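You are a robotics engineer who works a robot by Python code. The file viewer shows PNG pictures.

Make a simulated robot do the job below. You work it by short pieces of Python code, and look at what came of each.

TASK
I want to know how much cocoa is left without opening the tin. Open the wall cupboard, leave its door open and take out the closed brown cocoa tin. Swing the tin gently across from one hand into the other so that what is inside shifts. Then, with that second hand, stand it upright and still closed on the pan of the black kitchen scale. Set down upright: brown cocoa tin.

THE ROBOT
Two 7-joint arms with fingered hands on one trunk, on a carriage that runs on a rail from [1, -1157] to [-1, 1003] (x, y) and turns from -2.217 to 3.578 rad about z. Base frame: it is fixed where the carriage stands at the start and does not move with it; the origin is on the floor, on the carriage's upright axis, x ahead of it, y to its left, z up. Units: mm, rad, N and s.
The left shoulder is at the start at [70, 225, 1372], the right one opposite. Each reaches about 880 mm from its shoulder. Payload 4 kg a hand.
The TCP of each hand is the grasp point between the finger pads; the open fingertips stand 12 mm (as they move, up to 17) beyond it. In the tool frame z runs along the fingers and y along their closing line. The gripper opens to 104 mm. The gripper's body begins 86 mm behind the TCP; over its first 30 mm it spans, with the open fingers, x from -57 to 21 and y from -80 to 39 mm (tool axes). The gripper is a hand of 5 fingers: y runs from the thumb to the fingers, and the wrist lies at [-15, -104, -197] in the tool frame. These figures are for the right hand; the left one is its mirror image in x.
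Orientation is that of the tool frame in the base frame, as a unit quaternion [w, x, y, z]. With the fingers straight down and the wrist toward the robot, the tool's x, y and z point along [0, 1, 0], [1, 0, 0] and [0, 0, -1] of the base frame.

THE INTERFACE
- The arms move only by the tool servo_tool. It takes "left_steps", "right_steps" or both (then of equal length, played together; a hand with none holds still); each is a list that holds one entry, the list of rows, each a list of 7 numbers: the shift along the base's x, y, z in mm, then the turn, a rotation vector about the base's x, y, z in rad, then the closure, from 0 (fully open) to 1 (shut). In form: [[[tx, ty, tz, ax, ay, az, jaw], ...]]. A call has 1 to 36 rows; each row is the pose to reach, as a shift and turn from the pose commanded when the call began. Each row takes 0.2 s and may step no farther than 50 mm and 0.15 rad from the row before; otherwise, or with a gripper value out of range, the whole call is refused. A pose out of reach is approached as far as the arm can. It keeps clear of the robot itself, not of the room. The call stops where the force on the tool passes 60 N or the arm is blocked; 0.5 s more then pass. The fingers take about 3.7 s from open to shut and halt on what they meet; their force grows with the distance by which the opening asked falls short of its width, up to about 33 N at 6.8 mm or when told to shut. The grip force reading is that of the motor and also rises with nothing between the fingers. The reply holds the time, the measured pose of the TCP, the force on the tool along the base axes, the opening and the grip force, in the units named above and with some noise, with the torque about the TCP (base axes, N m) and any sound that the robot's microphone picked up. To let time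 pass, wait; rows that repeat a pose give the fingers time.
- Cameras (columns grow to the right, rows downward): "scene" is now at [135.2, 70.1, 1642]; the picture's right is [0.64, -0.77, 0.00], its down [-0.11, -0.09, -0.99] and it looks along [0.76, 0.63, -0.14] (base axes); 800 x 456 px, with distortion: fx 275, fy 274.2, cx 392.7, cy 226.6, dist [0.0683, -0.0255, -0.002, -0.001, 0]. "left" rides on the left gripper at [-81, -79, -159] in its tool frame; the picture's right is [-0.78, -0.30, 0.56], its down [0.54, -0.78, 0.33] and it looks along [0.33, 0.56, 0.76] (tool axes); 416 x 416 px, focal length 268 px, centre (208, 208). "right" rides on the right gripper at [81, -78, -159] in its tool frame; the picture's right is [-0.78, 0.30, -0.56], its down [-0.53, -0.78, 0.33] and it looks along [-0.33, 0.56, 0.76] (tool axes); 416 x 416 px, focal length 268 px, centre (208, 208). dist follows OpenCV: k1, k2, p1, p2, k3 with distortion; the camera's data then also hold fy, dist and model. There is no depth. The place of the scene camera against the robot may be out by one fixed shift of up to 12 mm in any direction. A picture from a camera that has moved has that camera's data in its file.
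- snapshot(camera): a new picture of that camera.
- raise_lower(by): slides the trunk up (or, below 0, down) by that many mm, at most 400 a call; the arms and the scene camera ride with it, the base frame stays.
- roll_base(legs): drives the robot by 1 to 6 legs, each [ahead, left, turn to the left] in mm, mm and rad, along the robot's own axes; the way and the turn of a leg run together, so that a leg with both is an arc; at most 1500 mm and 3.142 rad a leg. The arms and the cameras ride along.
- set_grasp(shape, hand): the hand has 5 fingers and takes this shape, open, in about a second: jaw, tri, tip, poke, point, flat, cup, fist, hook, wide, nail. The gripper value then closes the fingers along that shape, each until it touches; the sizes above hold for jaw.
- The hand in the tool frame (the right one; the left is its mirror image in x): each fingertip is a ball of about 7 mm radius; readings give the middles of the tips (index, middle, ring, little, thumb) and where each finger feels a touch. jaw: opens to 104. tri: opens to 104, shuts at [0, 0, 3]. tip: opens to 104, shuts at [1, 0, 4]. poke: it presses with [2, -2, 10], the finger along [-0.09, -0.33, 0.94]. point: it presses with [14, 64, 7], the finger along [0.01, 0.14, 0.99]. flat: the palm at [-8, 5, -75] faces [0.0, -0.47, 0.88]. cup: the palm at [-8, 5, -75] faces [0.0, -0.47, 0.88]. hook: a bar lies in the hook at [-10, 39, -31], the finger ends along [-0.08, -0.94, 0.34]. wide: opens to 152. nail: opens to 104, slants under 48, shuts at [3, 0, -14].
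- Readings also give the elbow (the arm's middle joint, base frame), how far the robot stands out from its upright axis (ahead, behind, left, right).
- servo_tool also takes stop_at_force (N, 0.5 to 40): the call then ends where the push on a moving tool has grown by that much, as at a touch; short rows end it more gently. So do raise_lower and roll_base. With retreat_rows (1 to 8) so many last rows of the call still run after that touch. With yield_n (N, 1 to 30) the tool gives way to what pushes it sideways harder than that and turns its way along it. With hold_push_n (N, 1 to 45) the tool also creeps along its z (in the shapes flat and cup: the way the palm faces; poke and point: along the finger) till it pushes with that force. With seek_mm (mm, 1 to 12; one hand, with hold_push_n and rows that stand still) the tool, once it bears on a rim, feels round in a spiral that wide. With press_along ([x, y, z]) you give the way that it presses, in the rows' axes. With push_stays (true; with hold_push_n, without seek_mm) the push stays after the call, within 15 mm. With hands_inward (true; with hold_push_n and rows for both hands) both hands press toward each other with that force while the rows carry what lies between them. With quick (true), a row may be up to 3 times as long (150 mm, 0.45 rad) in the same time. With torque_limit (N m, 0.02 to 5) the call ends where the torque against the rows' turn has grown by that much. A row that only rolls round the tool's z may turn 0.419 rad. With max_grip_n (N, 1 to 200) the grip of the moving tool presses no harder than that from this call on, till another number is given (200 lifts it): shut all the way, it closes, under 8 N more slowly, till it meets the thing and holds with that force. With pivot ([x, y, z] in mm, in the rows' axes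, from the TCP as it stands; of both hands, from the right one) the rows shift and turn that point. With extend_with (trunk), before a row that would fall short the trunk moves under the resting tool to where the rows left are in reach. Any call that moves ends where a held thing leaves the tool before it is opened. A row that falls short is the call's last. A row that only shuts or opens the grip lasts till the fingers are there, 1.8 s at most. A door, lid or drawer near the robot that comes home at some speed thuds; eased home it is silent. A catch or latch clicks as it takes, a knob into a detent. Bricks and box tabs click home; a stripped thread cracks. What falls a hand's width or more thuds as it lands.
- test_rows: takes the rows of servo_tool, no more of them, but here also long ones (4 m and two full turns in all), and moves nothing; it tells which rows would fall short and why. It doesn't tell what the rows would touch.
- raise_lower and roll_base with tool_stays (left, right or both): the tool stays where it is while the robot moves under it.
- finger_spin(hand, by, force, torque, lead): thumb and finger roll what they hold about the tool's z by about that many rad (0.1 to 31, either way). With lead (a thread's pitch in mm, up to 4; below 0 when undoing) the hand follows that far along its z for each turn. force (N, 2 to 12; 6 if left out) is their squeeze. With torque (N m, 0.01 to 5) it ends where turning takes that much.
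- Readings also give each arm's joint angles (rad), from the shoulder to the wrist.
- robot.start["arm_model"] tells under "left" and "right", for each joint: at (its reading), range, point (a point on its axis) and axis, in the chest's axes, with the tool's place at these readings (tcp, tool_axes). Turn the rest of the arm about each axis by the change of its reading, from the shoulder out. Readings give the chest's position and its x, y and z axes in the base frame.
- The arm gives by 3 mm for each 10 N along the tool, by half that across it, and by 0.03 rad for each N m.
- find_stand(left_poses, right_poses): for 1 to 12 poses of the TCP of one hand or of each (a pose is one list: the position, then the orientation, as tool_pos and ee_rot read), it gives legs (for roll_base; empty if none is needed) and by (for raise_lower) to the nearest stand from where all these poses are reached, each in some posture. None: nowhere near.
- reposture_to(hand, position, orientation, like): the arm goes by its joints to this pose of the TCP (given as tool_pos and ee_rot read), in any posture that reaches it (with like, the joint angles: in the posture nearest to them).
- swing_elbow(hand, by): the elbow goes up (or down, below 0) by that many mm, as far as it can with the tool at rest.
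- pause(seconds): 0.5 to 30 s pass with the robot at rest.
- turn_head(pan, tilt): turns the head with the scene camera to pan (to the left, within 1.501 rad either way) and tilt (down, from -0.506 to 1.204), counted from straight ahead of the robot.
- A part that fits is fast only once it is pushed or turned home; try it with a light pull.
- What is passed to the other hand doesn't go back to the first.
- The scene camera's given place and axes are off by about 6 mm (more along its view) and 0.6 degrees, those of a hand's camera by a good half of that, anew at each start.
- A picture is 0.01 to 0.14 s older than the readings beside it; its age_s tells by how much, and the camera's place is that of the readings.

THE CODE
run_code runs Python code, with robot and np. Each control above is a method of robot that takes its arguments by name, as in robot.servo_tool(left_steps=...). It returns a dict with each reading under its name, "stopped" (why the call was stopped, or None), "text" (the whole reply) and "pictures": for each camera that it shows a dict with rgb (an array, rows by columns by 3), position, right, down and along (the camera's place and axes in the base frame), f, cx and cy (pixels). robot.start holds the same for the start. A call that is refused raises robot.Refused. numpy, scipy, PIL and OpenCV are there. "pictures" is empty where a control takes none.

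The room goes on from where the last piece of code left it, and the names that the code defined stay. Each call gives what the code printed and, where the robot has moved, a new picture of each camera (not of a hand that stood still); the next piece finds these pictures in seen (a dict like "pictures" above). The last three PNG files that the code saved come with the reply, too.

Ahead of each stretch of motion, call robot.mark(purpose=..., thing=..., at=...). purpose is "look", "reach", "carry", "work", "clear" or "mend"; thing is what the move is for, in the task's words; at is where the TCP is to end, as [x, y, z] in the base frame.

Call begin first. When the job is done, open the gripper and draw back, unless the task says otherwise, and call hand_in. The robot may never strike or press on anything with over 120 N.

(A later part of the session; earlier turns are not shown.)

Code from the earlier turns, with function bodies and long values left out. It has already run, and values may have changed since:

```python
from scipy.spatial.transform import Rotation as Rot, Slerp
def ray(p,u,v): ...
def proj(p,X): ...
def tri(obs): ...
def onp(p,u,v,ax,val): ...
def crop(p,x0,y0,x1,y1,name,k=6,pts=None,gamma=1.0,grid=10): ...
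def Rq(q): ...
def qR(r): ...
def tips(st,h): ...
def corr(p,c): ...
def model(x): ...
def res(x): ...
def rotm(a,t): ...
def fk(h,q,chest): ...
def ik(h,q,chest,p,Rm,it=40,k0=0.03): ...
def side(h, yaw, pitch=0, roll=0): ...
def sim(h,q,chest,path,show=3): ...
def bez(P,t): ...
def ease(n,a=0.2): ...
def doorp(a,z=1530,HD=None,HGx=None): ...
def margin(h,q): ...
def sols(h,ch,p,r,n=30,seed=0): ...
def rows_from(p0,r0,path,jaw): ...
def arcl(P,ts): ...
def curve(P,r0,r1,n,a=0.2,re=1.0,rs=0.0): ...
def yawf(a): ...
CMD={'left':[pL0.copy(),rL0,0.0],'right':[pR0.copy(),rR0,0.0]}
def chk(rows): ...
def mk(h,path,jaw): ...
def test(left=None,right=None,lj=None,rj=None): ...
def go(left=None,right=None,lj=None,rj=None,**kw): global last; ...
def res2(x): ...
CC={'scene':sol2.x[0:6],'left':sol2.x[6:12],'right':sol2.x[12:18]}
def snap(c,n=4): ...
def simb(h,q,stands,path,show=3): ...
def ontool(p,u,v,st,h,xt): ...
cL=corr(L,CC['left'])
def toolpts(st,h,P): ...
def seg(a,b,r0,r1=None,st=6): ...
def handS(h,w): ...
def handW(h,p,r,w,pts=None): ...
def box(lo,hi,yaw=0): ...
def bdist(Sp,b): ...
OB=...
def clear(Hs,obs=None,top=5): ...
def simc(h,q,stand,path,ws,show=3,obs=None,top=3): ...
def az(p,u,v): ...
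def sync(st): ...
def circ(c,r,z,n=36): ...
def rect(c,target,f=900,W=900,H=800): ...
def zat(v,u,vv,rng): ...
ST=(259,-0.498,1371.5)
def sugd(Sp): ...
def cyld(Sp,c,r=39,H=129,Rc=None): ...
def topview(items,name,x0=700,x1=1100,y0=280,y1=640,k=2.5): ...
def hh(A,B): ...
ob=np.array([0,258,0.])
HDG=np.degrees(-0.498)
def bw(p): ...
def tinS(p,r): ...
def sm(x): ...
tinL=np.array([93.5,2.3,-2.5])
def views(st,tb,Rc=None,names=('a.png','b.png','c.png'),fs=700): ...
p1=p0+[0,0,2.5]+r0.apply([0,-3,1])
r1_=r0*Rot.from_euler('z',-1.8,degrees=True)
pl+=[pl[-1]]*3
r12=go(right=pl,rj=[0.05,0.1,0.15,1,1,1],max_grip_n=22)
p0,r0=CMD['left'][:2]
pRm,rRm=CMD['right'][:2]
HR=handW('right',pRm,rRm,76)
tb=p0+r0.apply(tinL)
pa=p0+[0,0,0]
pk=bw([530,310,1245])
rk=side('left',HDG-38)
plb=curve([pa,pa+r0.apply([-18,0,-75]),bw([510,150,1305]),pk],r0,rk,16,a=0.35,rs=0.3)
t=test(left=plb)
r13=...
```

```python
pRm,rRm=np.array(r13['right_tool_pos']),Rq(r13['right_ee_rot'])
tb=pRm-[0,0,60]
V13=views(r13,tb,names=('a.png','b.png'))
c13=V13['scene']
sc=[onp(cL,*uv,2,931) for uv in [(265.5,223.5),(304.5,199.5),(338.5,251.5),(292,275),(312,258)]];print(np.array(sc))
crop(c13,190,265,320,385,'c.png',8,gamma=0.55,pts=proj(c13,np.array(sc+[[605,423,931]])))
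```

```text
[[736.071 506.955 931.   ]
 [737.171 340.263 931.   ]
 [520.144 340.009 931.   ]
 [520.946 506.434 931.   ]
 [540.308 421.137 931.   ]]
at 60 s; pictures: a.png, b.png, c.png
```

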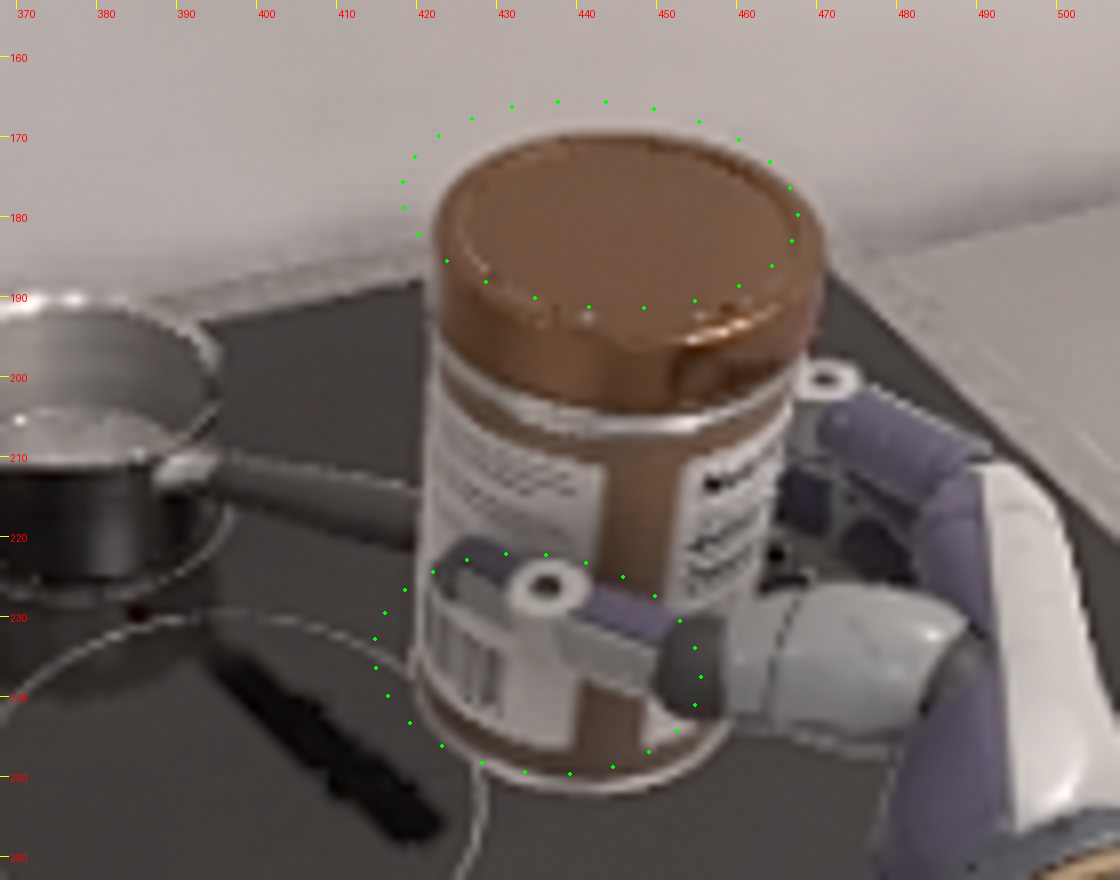

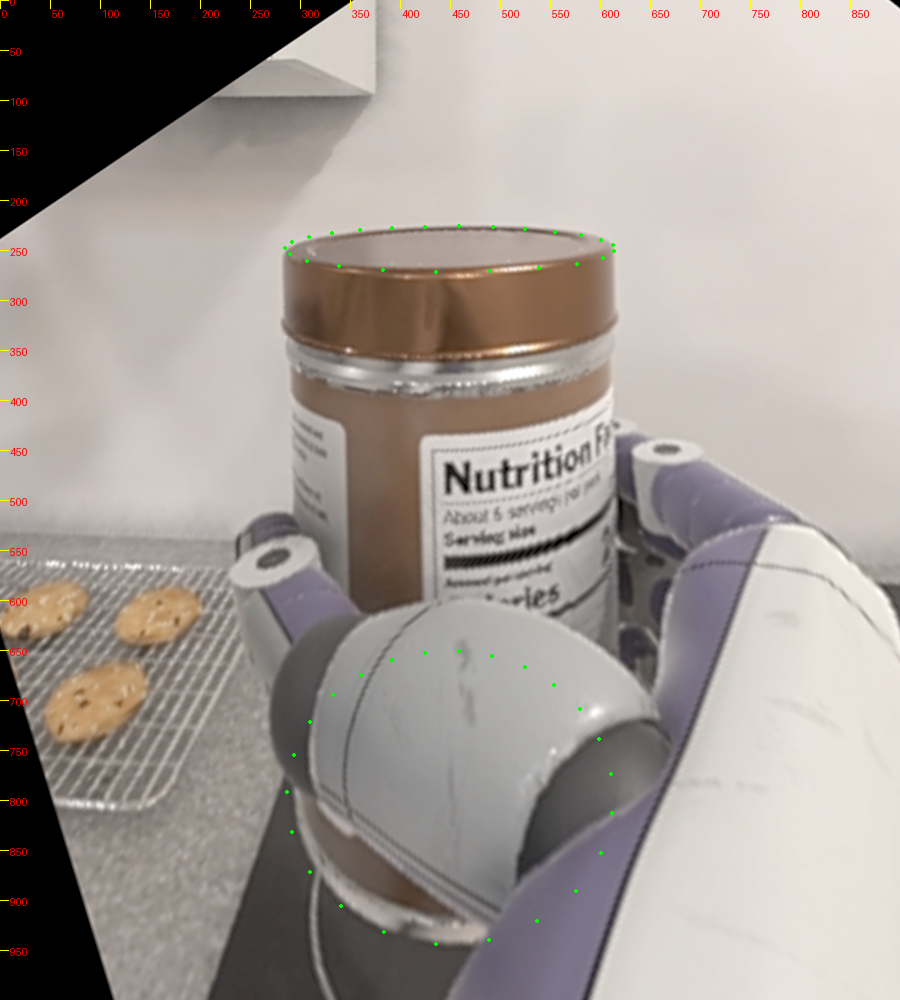

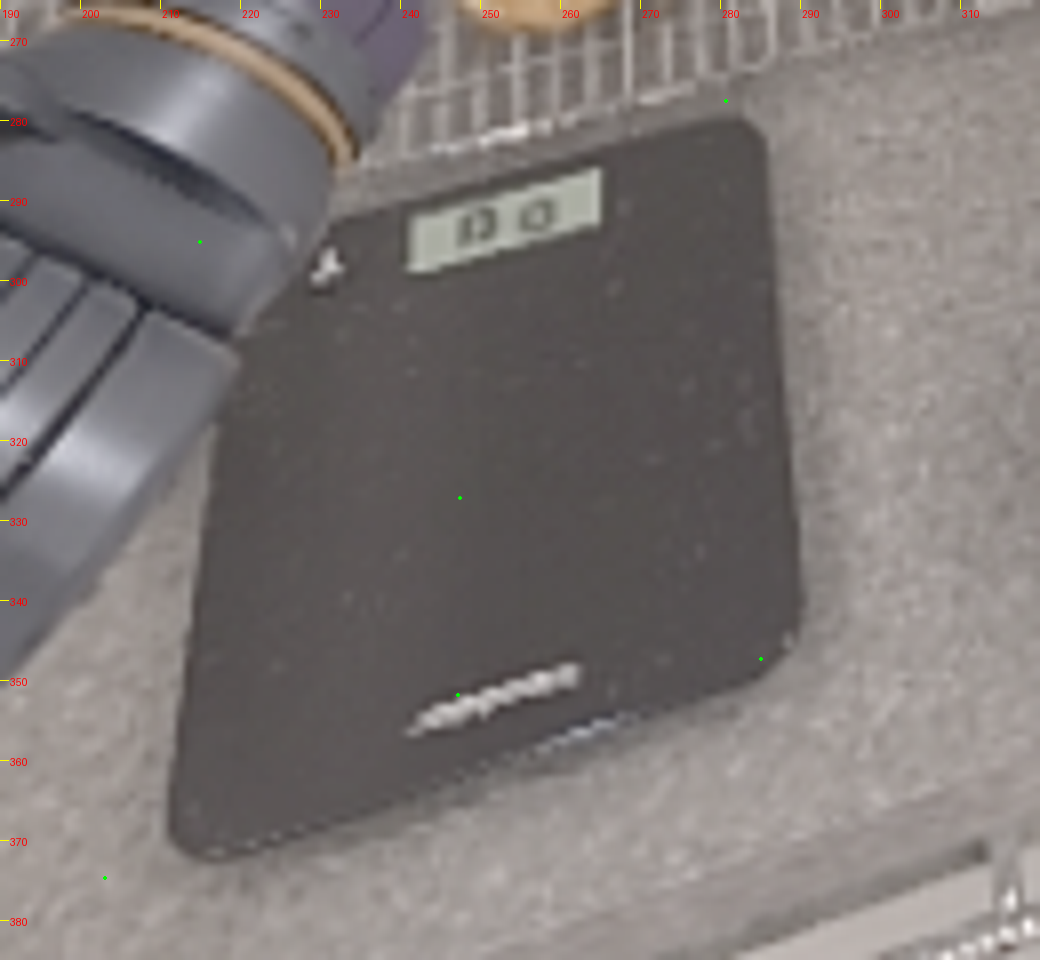

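```python
OB['scale']=box([520,340,905],[736,507,931]);OB['counter']=box([470,-500,0],[1090,1680,915])
Bt=Rot.from_euler('z',0.499);p0=Bt.apply(pRm-ob)+ob;r0=Bt*rRm
rP=Rot.from_euler('z',-8,degrees=True)*r0;pP=np.array([612,422,991.])
pl=curve([p0,[585,350,1230],[612,422,1120],pP],r0,rP,12,re=0.8)
simc('right',r13['right_joint angles'],(258,0,1372),pl,78,3,top=3)
robot.mark(purpose='carry',thing='brown cocoa tin',at=[612,422,991])
r14=robot.roll_base(legs=[[0,0,0.5]]);print(r14['text']);sync(r14)
```

```text
0 [ 556.  271. 1265.] [ 0.7   0.56 -1.01  2.19 -0.28 -0.97  2.58] 0.0 el [ 269. -133. 1151.] [(234.7, 'fingers', 'floor'), (252.3, 'fore', 'counter'), (252.3, 'upper', 'counter')]
3 [ 582.  342. 1209.] [ 0.55  0.25 -0.99  1.92 -0.54 -0.92  2.53] 0.0 el [ 255.  -36. 1094.] [(220.8, 'fore', 'counter'), (222.2, 'upper', 'counter'), (233.2, 'fingers', 'scale')]
6 [ 602.  394. 1126.] [ 0.41  0.02 -0.93  1.59 -0.9  -0.73  2.68] 0.0 el [ 216.   42. 1064.] [(145.8, 'palm', 'scale'), (147.1, 'fingers', 'scale'), (159.2, 'palm', 'counter')]
9 [ 611.  420. 1030.] [ 0.3  -0.16 -0.79  1.2  -1.47 -0.53  3.  ] 3.6 el [ 182.  101. 1058.] [(46.9, 'palm', 'scale'), (49.6, 'fingers', 'scale'), (62.9, 'palm', 'counter')]
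10 [ 612.  422. 1002.] [ 0.34 -0.15 -0.84  1.09 -1.57 -0.56  3.  ] 10.6 el [ 193.   99. 1061.] [(19.1, 'palm', 'scale'), (21.8, 'fingers', 'scale'), (35.1, 'palm', 'counter')]
11 [612. 422. 991.] [ 0.36 -0.14 -0.89  1.05 -1.58 -0.6   3.  ] 13.2 el [ 201.   96. 1064.] [(8.3, 'palm', 'scale'), (11.1, 'fingers', 'scale'), (24.3, 'palm', 'counter')]
t: 61.6
left_tool_pos: [528.7, 570.8, 1245.9]
left_ee_rot: [0.669, 0.231, 0.669, -0.227]
left_force: [0.2, -0.3, 0.4]
left_wrist_torque: [0.0, 0.01, 0.02]
left_gripper_width: 98.1
left_finger_force: 0.1
left_shape: jaw
left_fingertips: [[-5.9, 55.5, 3.7], [10.3, 58.5, 3.3], [27.3, 58.5, 0.0], [43.7, 56.8, -19.0], [-0.2, -59.2, 1.4]]
left_joint angles: [-0.253, 0.735, 0.148, 2.306, -0.019, -0.532, 2.33]
left_elbow: [21.8, 712.6, 1124.8]
right_tool_pos: [551.7, 263.4, 1267.9]
right_ee_rot: [-0.336, 0.627, 0.376, 0.594]
right_force: [-0.9, -0.2, 0.4]
right_wrist_torque: [0.02, 0.0, 0.01]
right_gripper_width: 71.1
right_finger_force: 22.1
right_shape: jaw
right_fingertips: [[5.0, 46.4, 5.7], [-11.6, 44.5, 4.3], [-28.1, 46.4, 0.0], [-43.1, 44.7, -13.3], [-0.2, -40.2, 3.4]]
right_touch: [[6.1, 40.9, -3.9], [-11.0, 39.7, 3.9], [-27.3, 40.6, -1.1], -, [0.3, -35.7, 1.4]]
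right_joint angles: [0.731, 0.618, -1.038, 2.218, -0.267, -0.974, 2.627]
right_elbow: [274.7, -146.4, 1164.3]
trunk travel left (down, up): [-867.0, 73.0]
robot x, y, heading: [1.9, 259.6, 0.002]
stands out: [607.0, 228.0, 964.0, 1638.0]
chest position: [-0.6, 258.1, 1372.9]
chest axes: [[1.0, 0.0058, -0.0005], [-0.0058, 1.0, 0.0006], [0.0005, -0.0006, 1.0]]
head pan, tilt: [0.148, 0.723]
at 62 s; pictures: scene, right, left
```

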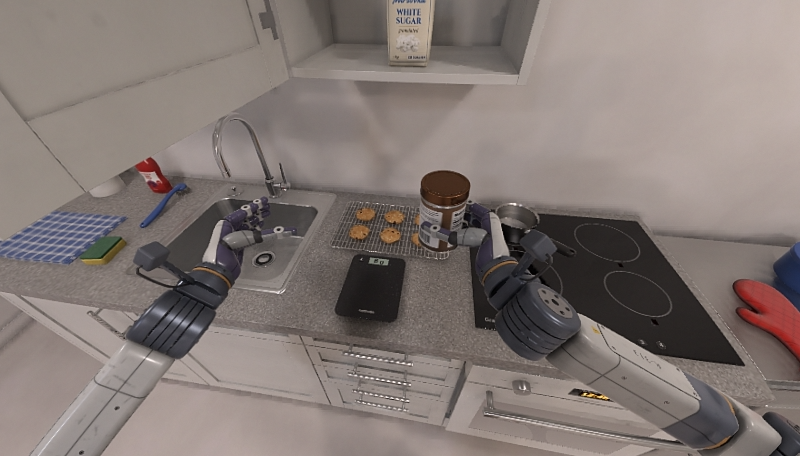

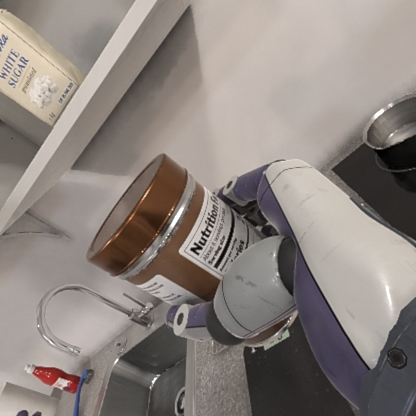

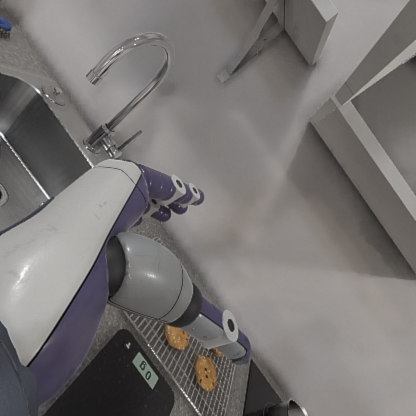

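```python
cL14=corr(snap('left'),CC['left']);cR14=corr(snap('right'),CC['right'])
D4=np.array([[728.9,454.2,931],[728,393,931],[703,392.5,931],[702,454.5,931],[714.4,478,931]])
crop(cL14,100,320,190,410,'a.png',9,gamma=0.6,pts=proj(cL14,D4))
crop(cR14,235,305,325,395,'b.png',9,gamma=0.6,pts=proj(cR14,D4))
p0,r0=CMD['right'][:2];ST=(258,0.006,1372.5)
for dy in (-8,-16,-24,-32):
    rP=Rot.from_euler('z',dy,degrees=True)*r0
    pl=curve([p0,[585,350,1230],[612,422,1120],pP-[0,0,6]],r0,rP,16,re=0.8)
    print(dy);simc('right',r14['right_joint angles'],ST,pl,78,15,top=3);t=test(right=pl+[(pP+rP.apply([20,0,-90]),rP)])
```

```text
-8
0 [ 554.  269. 1265.] [ 0.7   0.58 -1.01  2.2  -0.27 -0.97  2.59] 0.0 el [ 269. -138. 1154.] [(235.8, 'fingers', 'floor'), (254.5, 'fore', 'counter'), (254.5, 'upper', 'counter')]
12 [ 611.  419. 1032.] [ 0.28 -0.17 -0.76  1.22 -1.46 -0.5   3.  ] 2.4 el [ 178.  104. 1057.] [(49.7, 'palm', 'scale'), (52.3, 'fingers', 'scale'), (65.6, 'palm', 'counter')]
13 [ 612.  421. 1008.] [ 0.31 -0.16 -0.8   1.13 -1.57 -0.53  3.  ] 8.7 el [ 187.  102. 1060.] [(25.7, 'palm', 'scale'), (28.4, 'fingers', 'scale'), (41.7, 'palm', 'counter')]
14 [612. 422. 991.] [ 0.35 -0.14 -0.88  1.06 -1.58 -0.58  3.  ] 12.9 el [ 199.   96. 1063.] [(8.7, 'palm', 'scale'), (11.4, 'fingers', 'scale'), (24.7, 'palm', 'counter')]
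15 [612. 422. 985.] [ 0.37 -0.13 -0.91  1.03 -1.58 -0.61  3.  ] 14.3 el [ 205.   94. 1065.] [(2.5, 'palm', 'scale'), (5.2, 'fingers', 'scale'), (18.5, 'palm', 'counter')]
{'right_steps': (np.float64(94.1), np.float64(0.017))}
right hand would fall short: row 13, 14, 15, 16, 17 (row 13: the arm would meet the robot's body; short by 10.0 mm and 0.0 rad; another posture of the arm reaches the last pose; with extend_with the robot looks for a place from which the rows are in reach)
right fingertips at the last pose, as now bent (base frame): [[599.0, 331.0, 1023.0], [596.0, 329.0, 1007.0], [594.0, 325.0, 990.0], [585.0, 314.0, 976.0], [528.0, 381.0, 1016.0]]
-16
0 [ 554.  269. 1265.] [ 0.69  0.58 -1.01  2.2  -0.28 -0.98  2.59] 0.0 el [ 269. -137. 1153.] [(235.9, 'fingers', 'floor'), (254.0, 'fore', 'counter'), (254.0, 'upper', 'counter')]
12 [ 611.  419. 1032.] [ 0.32 -0.19 -0.85  1.17 -1.45 -0.73  3.  ] 3.9 el [ 187.  114. 1063.] [(49.6, 'palm', 'scale'), (52.3, 'fingers', 'scale'), (65.6, 'palm', 'counter')]
13 [ 612.  421. 1008.] [ 0.33 -0.21 -0.85  1.07 -1.55 -0.73  3.  ] 8.6 el [ 189.  120. 1065.] [(25.7, 'palm', 'scale'), (28.4, 'fingers', 'scale'), (41.7, 'palm', 'counter')]
14 [612. 422. 991.] [ 0.35 -0.21 -0.89  0.99 -1.57 -0.75  3.  ] 12.0 el [ 196.  120. 1068.] [(8.7, 'palm', 'scale'), (11.4, 'fingers', 'scale'), (24.7, 'palm', 'counter')]
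15 [612. 422. 985.] [ 0.37 -0.21 -0.91  0.97 -1.57 -0.77  3.  ] 13.2 el [ 200.  119. 1069.] [(2.5, 'palm', 'scale'), (5.2, 'fingers', 'scale'), (18.5, 'palm', 'counter')]
{'right_steps': (np.float64(94.1), np.float64(0.034))}
right hand would fall short: row 13, 14, 15, 16, 17 (row 13: the arm would meet the robot's body; short by 25.0 mm and 0.0 rad; another posture of the arm reaches the last pose; with extend_with the robot looks for a place from which the rows are in reach)
right fingertips at the last pose, as now bent (base frame): [[587.0, 334.0, 1023.0], [583.0, 333.0, 1007.0], [581.0, 328.0, 990.0], [570.0, 319.0, 976.0], [523.0, 393.0, 1016.0]]
-24
0 [ 554.  269. 1265.] [ 0.69  0.57 -1.01  2.2  -0.28 -0.98  2.59] 0.0 el [ 269. -136. 1153.] [(235.9, 'fingers', 'floor'), (253.4, 'fore', 'counter'), (253.4, 'upper', 'counter')]
12 [ 611.  419. 1032.] [ 0.34 -0.26 -0.88  1.08 -1.47 -0.91  3.  ] 5.3 el [ 191.  137. 1071.] [(49.6, 'palm', 'scale'), (52.3, 'fingers', 'scale'), (65.6, 'palm', 'counter')]
13 [ 612.  421. 1008.] [ 0.35 -0.28 -0.88  0.98 -1.54 -0.91  3.  ] 9.4 el [ 194.  143. 1074.] [(25.7, 'palm', 'scale'), (28.4, 'fingers', 'scale'), (41.7, 'palm', 'counter')]
14 [612. 422. 991.] [ 0.37 -0.29 -0.9   0.9  -1.57 -0.92  3.  ] 12.4 el [ 199.  145. 1077.] [(8.7, 'palm', 'scale'), (11.4, 'fingers', 'scale'), (24.7, 'palm', 'counter')]
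15 [612. 422. 985.] [ 0.38 -0.29 -0.92  0.87 -1.57 -0.93  3.  ] 13.6 el [ 202.  146. 1079.] [(2.5, 'palm', 'scale'), (5.2, 'fingers', 'scale'), (18.5, 'palm', 'counter')]
{'right_steps': (np.float64(94.1), np.float64(0.051))}
right hand would fall short: row 12, 13, 14, 15, 16, 17 (row 12: the arm would meet the robot's body; short by 17.0 mm and 0.0 rad; another posture of the arm reaches the last pose; with extend_with the robot looks for a place from which the rows are in reach)
right fingertips at the last pose, as now bent (base frame): [[574.0, 338.0, 1023.0], [571.0, 338.0, 1007.0], [568.0, 333.0, 990.0], [556.0, 326.0, 976.0], [520.0, 406.0, 1016.0]]
-32
0 [ 554.  269. 1265.] [ 0.69  0.57 -1.01  2.21 -0.28 -0.99  2.59] 0.0 el [ 269. -135. 1152.] [(236.0, 'fingers', 'floor'), (252.9, 'fore', 'counter'), (252.9, 'upper', 'counter')]
11 [ 609.  415. 1057.] [ 0.39 -0.3  -0.94  1.08 -1.39 -1.12  3.  ] 3.3 el [ 203.  150. 1081.] [(74.6, 'palm', 'scale'), (77.3, 'fingers', 'scale'), (90.6, 'palm', 'counter')]
12 [ 611.  419. 1032.] [ 0.37 -0.34 -0.89  0.96 -1.5  -1.08  3.  ] 7.0 el [ 198.  163. 1084.] [(49.6, 'palm', 'scale'), (52.3, 'fingers', 'scale'), (65.6, 'palm', 'counter')]
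13 [ 612.  421. 1008.] [ 0.39 -0.36 -0.89  0.84 -1.54 -1.08  3.  ] 11.0 el [ 201.  170. 1089.] [(25.7, 'palm', 'scale'), (28.4, 'fingers', 'scale'), (41.7, 'palm', 'counter')]
14 [612. 422. 991.] [ 0.41 -0.38 -0.91  0.75 -1.56 -1.09  3.  ] 14.0 el [ 206.  175. 1094.] [(8.7, 'palm', 'scale'), (11.4, 'fingers', 'scale'), (24.7, 'palm', 'counter')]
15 [612. 422. 985.] [ 0.42 -0.38 -0.92  0.71 -1.56 -1.1   3.  ] 15.1 el [ 208.  176. 1095.] [(2.5, 'palm', 'scale'), (5.2, 'fingers', 'scale'), (18.5, 'palm', 'counter')]
{'right_steps': (np.float64(94.1), np.float64(0.068))}
right hand would fall short: row 11, 12, 13, 14, 15, 16, 17 (row 11: the arm would meet the robot's body; short by 11.0 mm and 0.017 rad; the last pose is in reach with the trunk moved by -50.0 mm; with extend_with the robot looks for a place from which the rows are in reach)
right fingertips at the last pose, as now bent (base frame): [[563.0, 344.0, 1023.0], [559.0, 344.0, 1007.0], [555.0, 341.0, 990.0], [543.0, 334.0, 976.0], [518.0, 419.0, 1016.0]]
at 62 s; pictures: scene, a.png, b.png
```

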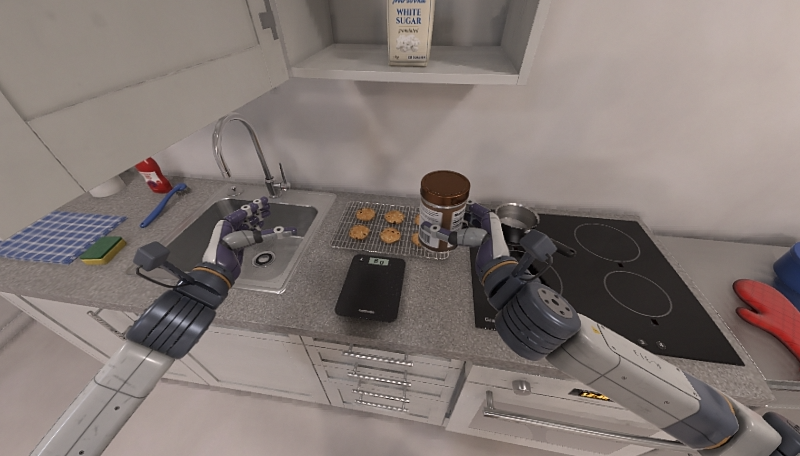

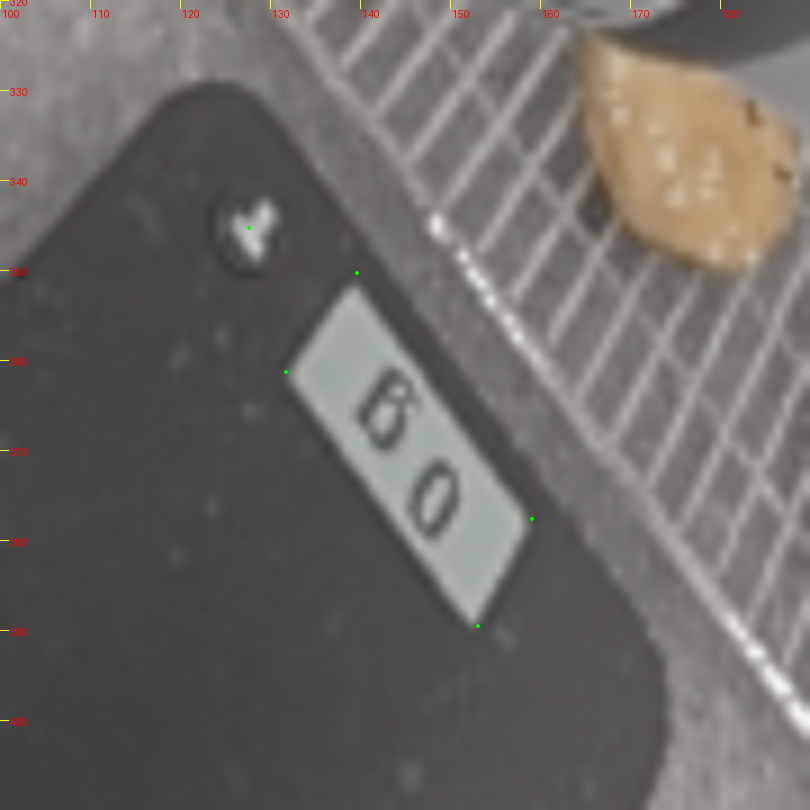

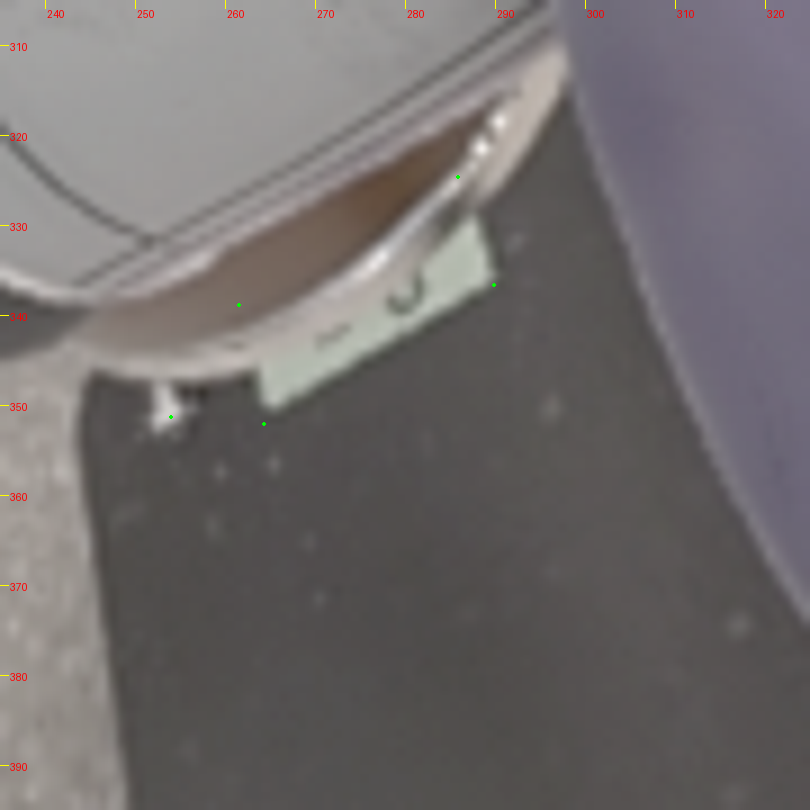

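```python
for dz in (150,190):
  for dy in (-4,-12):
    rP=Rot.from_euler('z',dy,degrees=True)*r0;up=np.array([0,0,dz])
    pl=curve([p0-up,[585,350,1265-dz],[612,422,1060],pP-[0,0,6]],r0,rP,12,re=0.8)+[(pP+rP.apply([10,0,-70]),rP),(pP+rP.apply([60,0,-150]),rP)]
    print(dz,dy);simc('right',r14['right_joint angles'],(258,0.006,1372.5-dz),pl,78,11,top=5);t=robot.test_rows(right_steps=mk('right',[(p+up,r) for p,r in pl],1));print(t['text'].split('\n')[0])
```

```text
150 -4
0 [ 554.  270. 1118.] [ 0.7   0.58 -1.01  2.2  -0.27 -0.97  2.58] 0.0 el [ 271. -136. 1005.] [(151.0, 'palm', 'counter'), (153.7, 'fingers', 'counter'), (155.9, 'fore', 'counter'), (160.5, 'upper', 'counter'), (165.3, 'wrist', 'counter')]
11 [612. 422. 985.] [ 0.39 -0.08 -0.84  1.52 -0.85 -0.62  2.55] 0.0 el [213.  75. 916.] [(2.7, 'palm', 'scale'), (5.2, 'fingers', 'scale'), (18.5, 'palm', 'counter'), (21.2, 'fingers', 'counter'), (23.6, 'wrist', 'scale')]
13 [ 530.  302. 1061.] [ 0.27  0.25 -0.79  2.15 -0.5  -0.86  2.26] 0.0 el [173. -38. 905.] [(94.6, 'palm', 'counter'), (97.3, 'fingers', 'counter'), (111.8, 'fingers', 'scale'), (119.8, 'wrist', 'counter'), (124.5, 'thumb', 'scale')]
every row is in reach
150 -12
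0 [ 554.  270. 1118.] [ 0.7   0.57 -1.01  2.2  -0.27 -0.99  2.58] 0.0 el [ 271. -134. 1003.] [(151.0, 'palm', 'counter'), (153.7, 'fingers', 'counter'), (155.6, 'fore', 'counter'), (160.0, 'upper', 'counter'), (165.5, 'wrist', 'counter')]
11 [612. 422. 985.] [ 0.42 -0.11 -0.91  1.48 -0.99 -0.81  2.69] 0.0 el [220.  87. 921.] [(2.5, 'palm', 'scale'), (5.2, 'fingers', 'scale'), (18.5, 'palm', 'counter'), (21.2, 'fingers', 'counter'), (29.9, 'wrist', 'counter')]
13 [ 514.  314. 1061.] [ 0.22  0.15 -0.87  2.15 -0.75 -1.01  2.33] 0.0 el [159.  -0. 895.] [(94.6, 'palm', 'counter'), (97.3, 'fingers', 'counter'), (106.5, 'fingers', 'scale'), (126.9, 'thumb', 'scale'), (132.4, 'wrist', 'counter')]
every row is in reach
190 -4
0 [ 554.  270. 1078.] [ 0.7   0.58 -1.01  2.2  -0.27 -0.97  2.58] 0.0 el [ 270. -137.  965.] [(111.1, 'palm', 'counter'), (113.8, 'fingers', 'counter'), (126.2, 'wrist', 'counter'), (132.7, 'fore', 'counter'), (144.2, 'fingers', 'scale')]
11 [612. 422. 985.] [ 0.46 -0.06 -0.86  1.6  -0.72 -0.72  2.45] 0.0 el [232.  70. 885.] [(2.7, 'palm', 'scale'), (5.2, 'fingers', 'scale'), (18.5, 'palm', 'counter'), (21.2, 'fingers', 'counter'), (23.6, 'wrist', 'scale')]
13 [ 530.  302. 1061.] [ 0.35  0.24 -0.78  2.21 -0.41 -0.98  2.2 ] 0.0 el [200. -32. 874.] [(94.6, 'palm', 'counter'), (97.3, 'fingers', 'counter'), (111.8, 'fingers', 'scale'), (119.8, 'wrist', 'counter'), (124.5, 'thumb', 'scale')]
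every row is in reach
190 -12
0 [ 554.  270. 1078.] [ 0.7   0.57 -1.01  2.2  -0.27 -0.99  2.58] 0.0 el [ 271. -135.  964.] [(111.1, 'palm', 'counter'), (113.8, 'fingers', 'counter'), (126.4, 'wrist', 'counter'), (132.8, 'fore', 'counter'), (144.4, 'fingers', 'scale')]
11 [612. 422. 985.] [ 0.47 -0.11 -0.92  1.57 -0.88 -0.88  2.58] 0.0 el [234.  87. 888.] [(2.5, 'palm', 'scale'), (5.2, 'fingers', 'scale'), (18.5, 'palm', 'counter'), (21.2, 'fingers', 'counter'), (29.9, 'wrist', 'counter')]
13 [ 514.  314. 1061.] [ 0.3   0.12 -0.87  2.21 -0.67 -1.12  2.24] 0.0 el [185.  10. 862.] [(94.6, 'palm', 'counter'), (97.3, 'fingers', 'counter'), (106.5, 'fingers', 'scale'), (126.9, 'thumb', 'scale'), (132.4, 'wrist', 'counter')]
every row is in reach
at 62 s; pictures: scene
```

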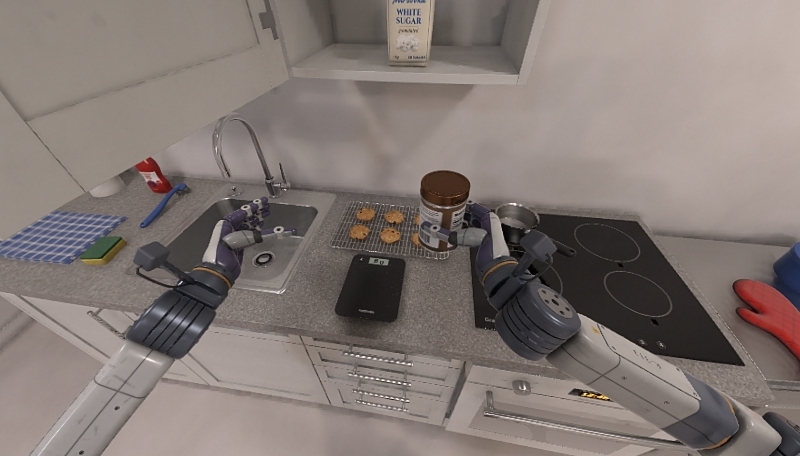

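```python
robot.mark(purpose='carry',thing='brown cocoa tin',at=[612,422,991])
r15=robot.raise_lower(by=-150);print(r15['stopped'],r15['right_tool_pos'],r15['left_tool_pos'],r15['right_gripper_width']);sync(r15)
p0,r0=CMD['right'][:2];rP=Rot.from_euler('z',-7,degrees=True)*r0
pl=curve([p0,[585,350,1110],[612,422,1070],pP+[0,0,12]],r0,rP,14,a=0.35,re=0.8)
t=test(right=pl)
if r15['stopped'] is None and t['text'].startswith('every row'):
    r16=go(right=pl,rj=1)
    tb=np.array(r16['right_tool_pos'])-[0,0,60]
    V16=views(r16,tb)
```

```text
None [551.7, 264.4, 1118.6] [528.9, 572.3, 1095.8] 71.0
{'right_steps': (np.float64(21.4), np.float64(0.018))}
every row is in reach
right fingertips at the last pose, as now bent (base frame): [[653.0, 401.0, 1008.0], [651.0, 399.0, 992.0], [648.0, 395.0, 976.0], [640.0, 383.0, 962.0], [582.0, 450.0, 1001.0]]
t: 67.2
left_tool_pos: [527.4, 571.8, 1095.3]
left_ee_rot: [0.669, 0.23, 0.669, -0.228]
left_force: [0.8, 0.7, 0.5]
left_wrist_torque: [0.02, 0.0, 0.03]
left_gripper_width: 98.1
left_finger_force: 0.1
left_shape: jaw
left_fingertips: [[-5.9, 55.5, 3.7], [10.3, 58.5, 3.3], [27.3, 58.5, 0.0], [43.7, 56.8, -19.0], [-0.2, -59.2, 1.4]]
left_joint angles: [-0.255, 0.733, 0.148, 2.306, -0.019, -0.532, 2.328]
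left_elbow: [21.8, 714.6, 976.4]
right_tool_pos: [612.1, 422.9, 1001.4]
right_ee_rot: [-0.298, 0.648, 0.338, 0.614]
right_force: [-0.1, -0.7, 0.6]
right_wrist_torque: [-0.03, -0.01, -0.01]
right_gripper_width: 71.0
right_finger_force: 21.6
right_shape: jaw
right_fingertips: [[5.0, 45.8, 5.6], [-11.6, 44.5, 4.3], [-27.9, 45.7, 0.7], [-43.1, 44.7, -13.3], [0.4, -40.7, 2.6]]
right_touch: [[6.5, 41.0, -4.3], [-11.0, 40.4, 2.2], [-27.9, 40.8, -1.2], -, [-0.1, -35.6, 2.6]]
right_joint angles: [0.679, 0.072, -1.197, 1.546, -0.75, -0.955, 2.859]
right_elbow: [293.8, 31.8, 963.0]
right joints allow a turn about the tool's z of: [1.745, -5.934]
trunk travel left (down, up): [-717.0, 223.0]
robot x, y, heading: [1.9, 259.7, 0.003]
stands out: [664.0, 228.0, 964.0, 1638.0]
chest position: [0.1, 260.7, 1223.1]
chest axes: [[1.0, 0.0063, -0.0004], [-0.0063, 1.0, 0.0], [0.0004, 0.0001, 1.0]]
head pan, tilt: [0.148, 0.723]
at 67 s; pictures: scene, right, left, a.png, b.png, c.png
```

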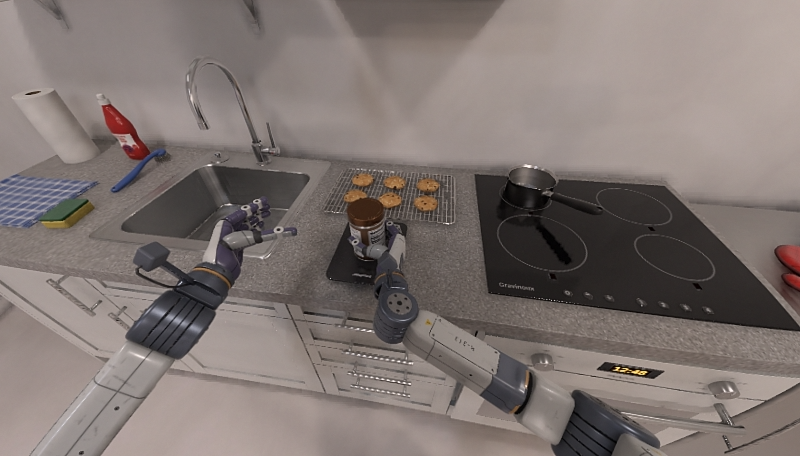

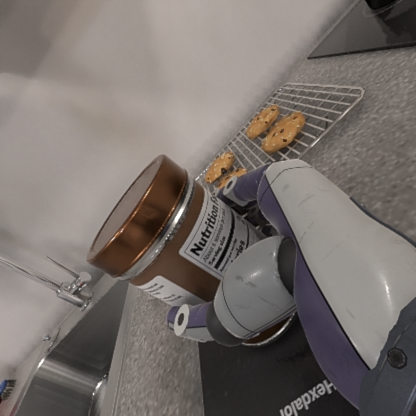

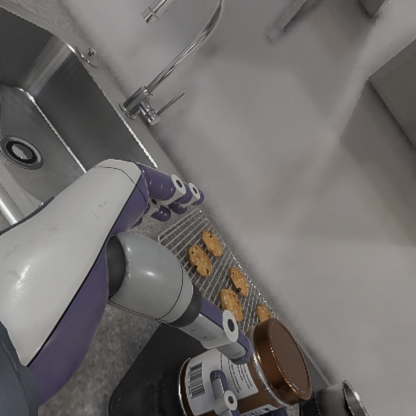

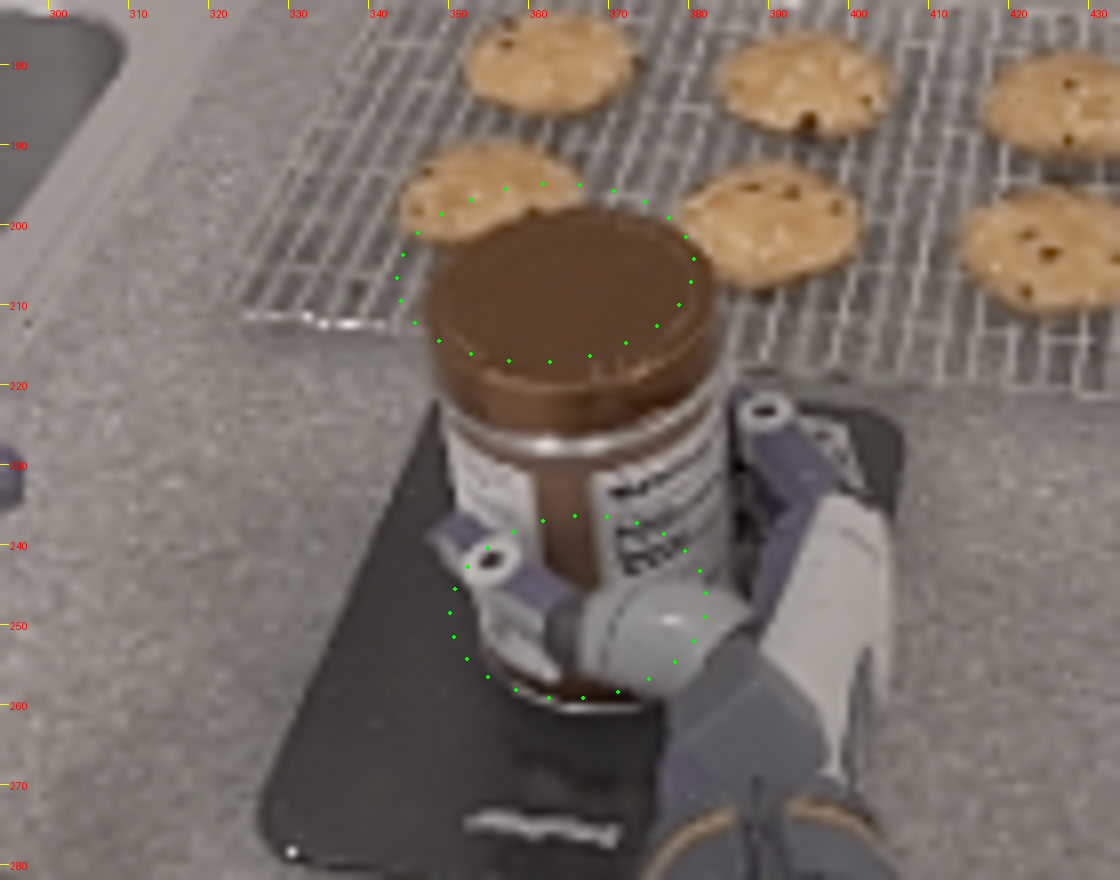

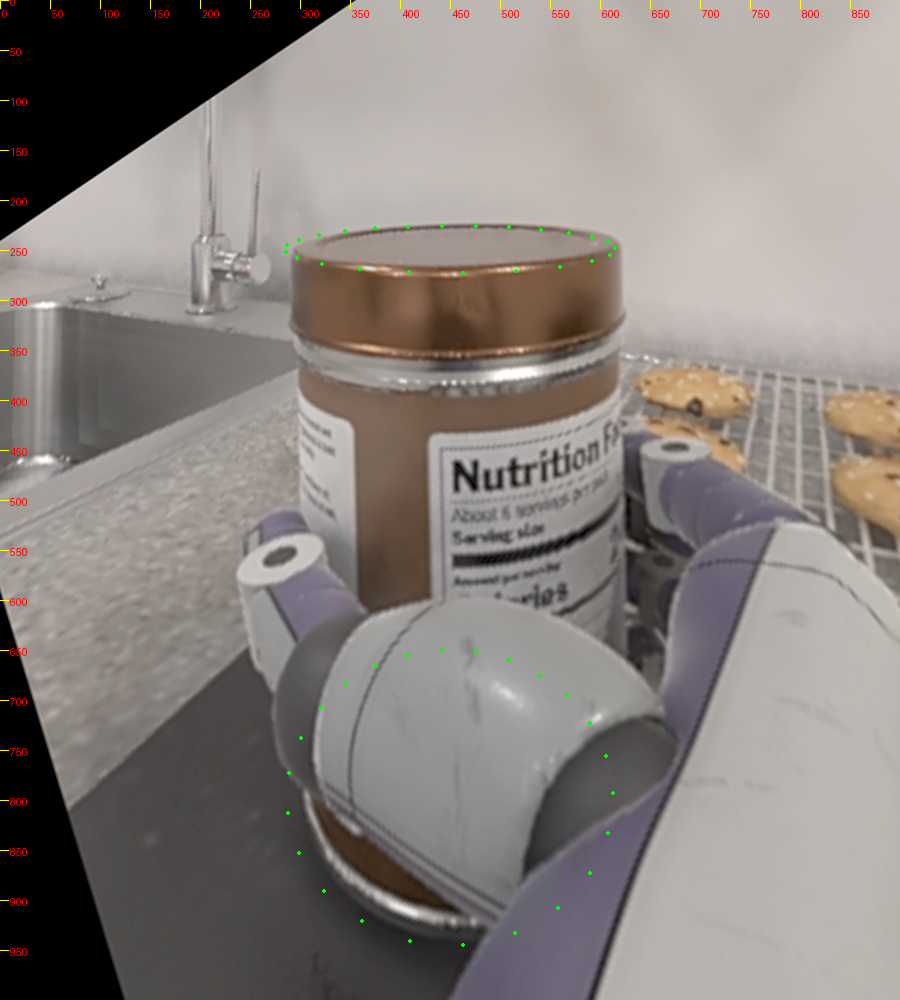

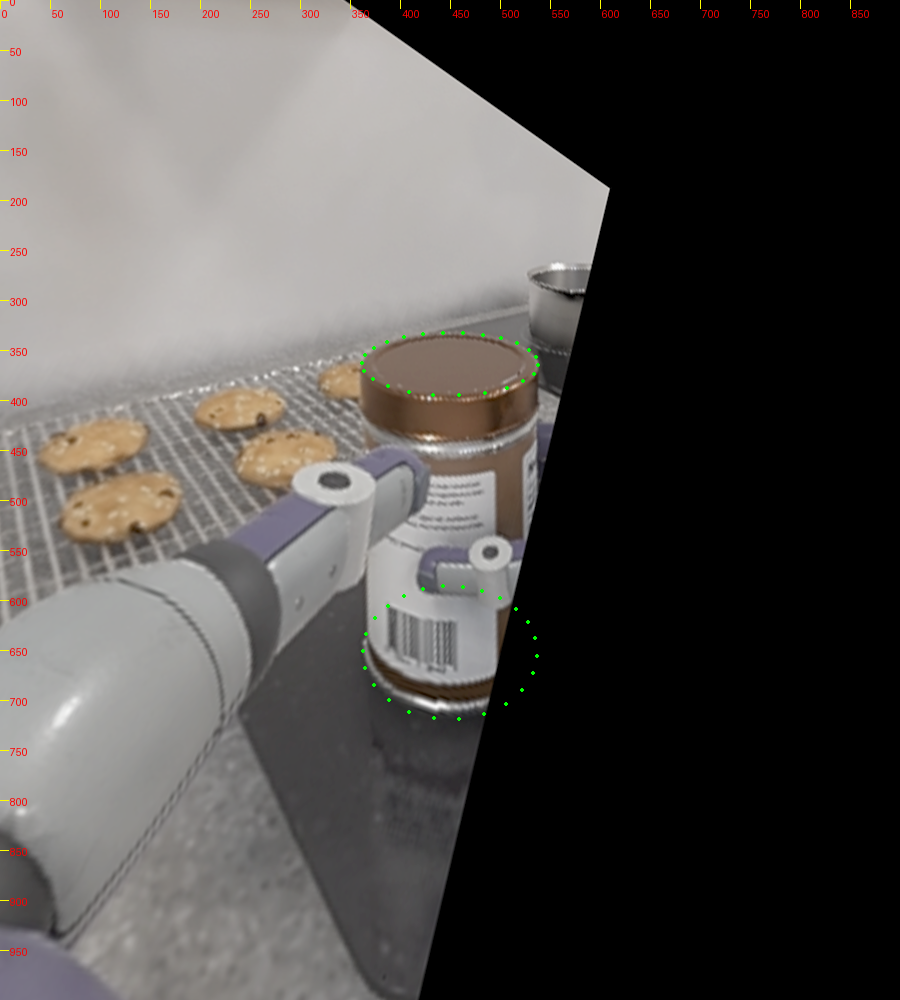

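```python
p0,r0=CMD['right'][:2]
pl=[(p0-[0,0,d],r0) for d in [2,4.5,7,9,10.5,12,13.2,14.4,15.6,16.8,18,19.2,20.4]]
robot.mark(purpose='carry',thing='brown cocoa tin',at=[612,422,989])
r17=go(right=pl,rj=1,stop_at_force=3.5)
```

```text
t: 69.8
left_tool_pos: [526.9, 571.7, 1095.6]
left_ee_rot: [0.669, 0.231, 0.669, -0.227]
left_force: [-0.5, 0.0, -0.4]
left_wrist_torque: [0.0, 0.03, -0.01]
left_gripper_width: 98.1
left_finger_force: 0.1
left_shape: jaw
left_fingertips: [[-5.9, 55.5, 3.7], [10.3, 58.5, 3.3], [27.3, 58.5, 0.0], [43.7, 56.8, -19.0], [-0.2, -59.2, 1.4]]
left_joint angles: [-0.255, 0.733, 0.148, 2.306, -0.019, -0.532, 2.328]
left_elbow: [21.8, 714.6, 976.4]
right_tool_pos: [611.9, 422.8, 989.6]
right_ee_rot: [-0.302, 0.647, 0.334, 0.615]
right_force: [0.1, 0.0, 1.5]
right_wrist_torque: [0.12, 0.02, 0.0]
right_gripper_width: 75.6
right_finger_force: 21.7
right_shape: jaw
right_fingertips: [[5.6, 49.0, 6.6], [-10.9, 44.2, 4.1], [-27.3, 45.6, 0.8], [-43.1, 44.7, -13.3], [1.7, -41.5, 2.5]]
right_touch: [[6.8, 38.0, -12.9], [-11.1, 40.9, 3.7], [-26.3, 40.9, -0.9], -, [1.1, -37.1, 2.0]]
right_joint angles: [0.658, 0.07, -1.196, 1.522, -0.787, -0.932, 2.894]
right_elbow: [287.6, 29.5, 960.4]
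right joints allow a turn about the tool's z of: [1.92, -5.934]
trunk travel left (down, up): [-718.0, 222.0]
robot x, y, heading: [1.9, 259.7, 0.003]
stands out: [665.0, 228.0, 964.0, 1638.0]
chest position: [-0.4, 260.5, 1223.1]
chest axes: [[1.0, 0.0063, 0.0001], [-0.0063, 1.0, 0.0001], [-0.0001, -0.0001, 1.0]]
head pan, tilt: [0.148, 0.723]
stopped in row 10 (right hand): the force on the tool changed by as much as was asked; the commanded pose now lies on the row's line, as far along as the tool got
at 70 s; pictures: scene, right
```

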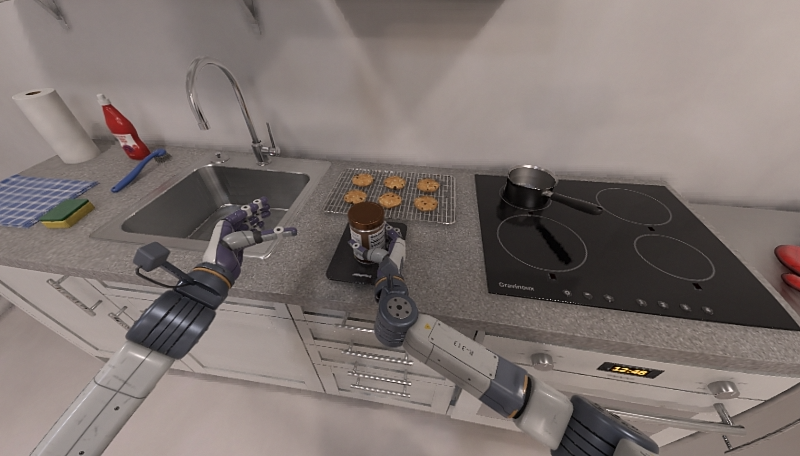

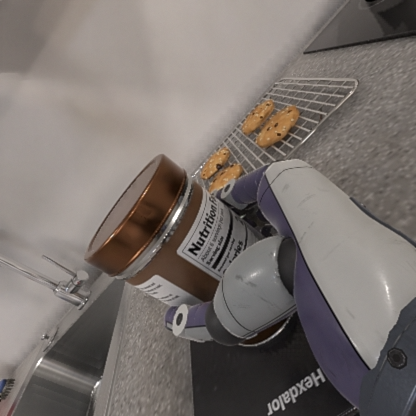

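```python
p0,r0=CMD['right'][:2]
pe=p0+r0.apply([55,5,-150])
pl=curve([p0,p0+r0.apply([8,0,-75]),pe],r0,r0,12,a=0.4)
t=test(right=pl)
if t['text'].startswith('every row'):
    robot.mark(purpose='clear',thing='brown cocoa tin',at=[float(v) for v in pe])
    r18=go(right=[(p0,r0)]+pl,rj=0)
    V18=views(r18,np.array([612,422.5,931]))
```

```text
{'right_steps': (np.float64(18.9), np.float64(0.0))}
every row is in reach
right fingertips at the last pose, as now bent (base frame): [[572.0, 279.0, 1060.0], [566.0, 280.0, 1043.0], [565.0, 276.0, 1028.0], [556.0, 263.0, 1013.0], [498.0, 330.0, 1053.0]]
t: 74.8
left_tool_pos: [527.0, 571.8, 1095.6]
left_ee_rot: [0.669, 0.231, 0.669, -0.227]
left_force: [0.4, -0.3, 0.1]
left_wrist_torque: [-0.01, 0.01, -0.01]
left_gripper_width: 98.1
left_finger_force: 0.2
left_shape: jaw
left_fingertips: [[-5.9, 55.5, 3.7], [10.3, 58.5, 3.3], [27.3, 58.5, 0.0], [43.7, 56.8, -19.0], [-0.2, -59.2, 1.4]]
left_joint angles: [-0.255, 0.735, 0.15, 2.307, -0.017, -0.534, 2.328]
left_elbow: [21.8, 714.6, 976.4]
right_tool_pos: [529.1, 302.6, 1054.0]
right_ee_rot: [-0.299, 0.648, 0.338, 0.614]
right_force: [0.5, 0.0, -0.3]
right_wrist_torque: [-0.01, 0.03, 0.0]
right_gripper_width: 96.0
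right_finger_force: 0.2
right_shape: jaw
right_fingertips: [[6.0, 57.2, 2.8], [-10.7, 59.1, 4.7], [-26.9, 58.8, 1.0], [-43.5, 58.1, -19.6], [-0.2, -59.7, 0.8]]
right_joint angles: [0.464, 0.389, -1.038, 2.136, -0.627, -1.045, 2.59]
right_elbow: [227.5, -77.3, 942.9]
right joints allow a turn about the tool's z of: [1.745, -5.411]
trunk travel left (down, up): [-718.0, 222.0]
robot x, y, heading: [1.9, 259.7, 0.003]
stands out: [588.0, 228.0, 964.0, 1638.0]
chest position: [-0.3, 260.7, 1222.6]
chest axes: [[1.0, 0.0063, 0.0], [-0.0063, 1.0, 0.0], [0.0, 0.0, 1.0]]
head pan, tilt: [0.148, 0.723]
at 81 s; pictures: scene, right, a.png, b.png, c.png
```

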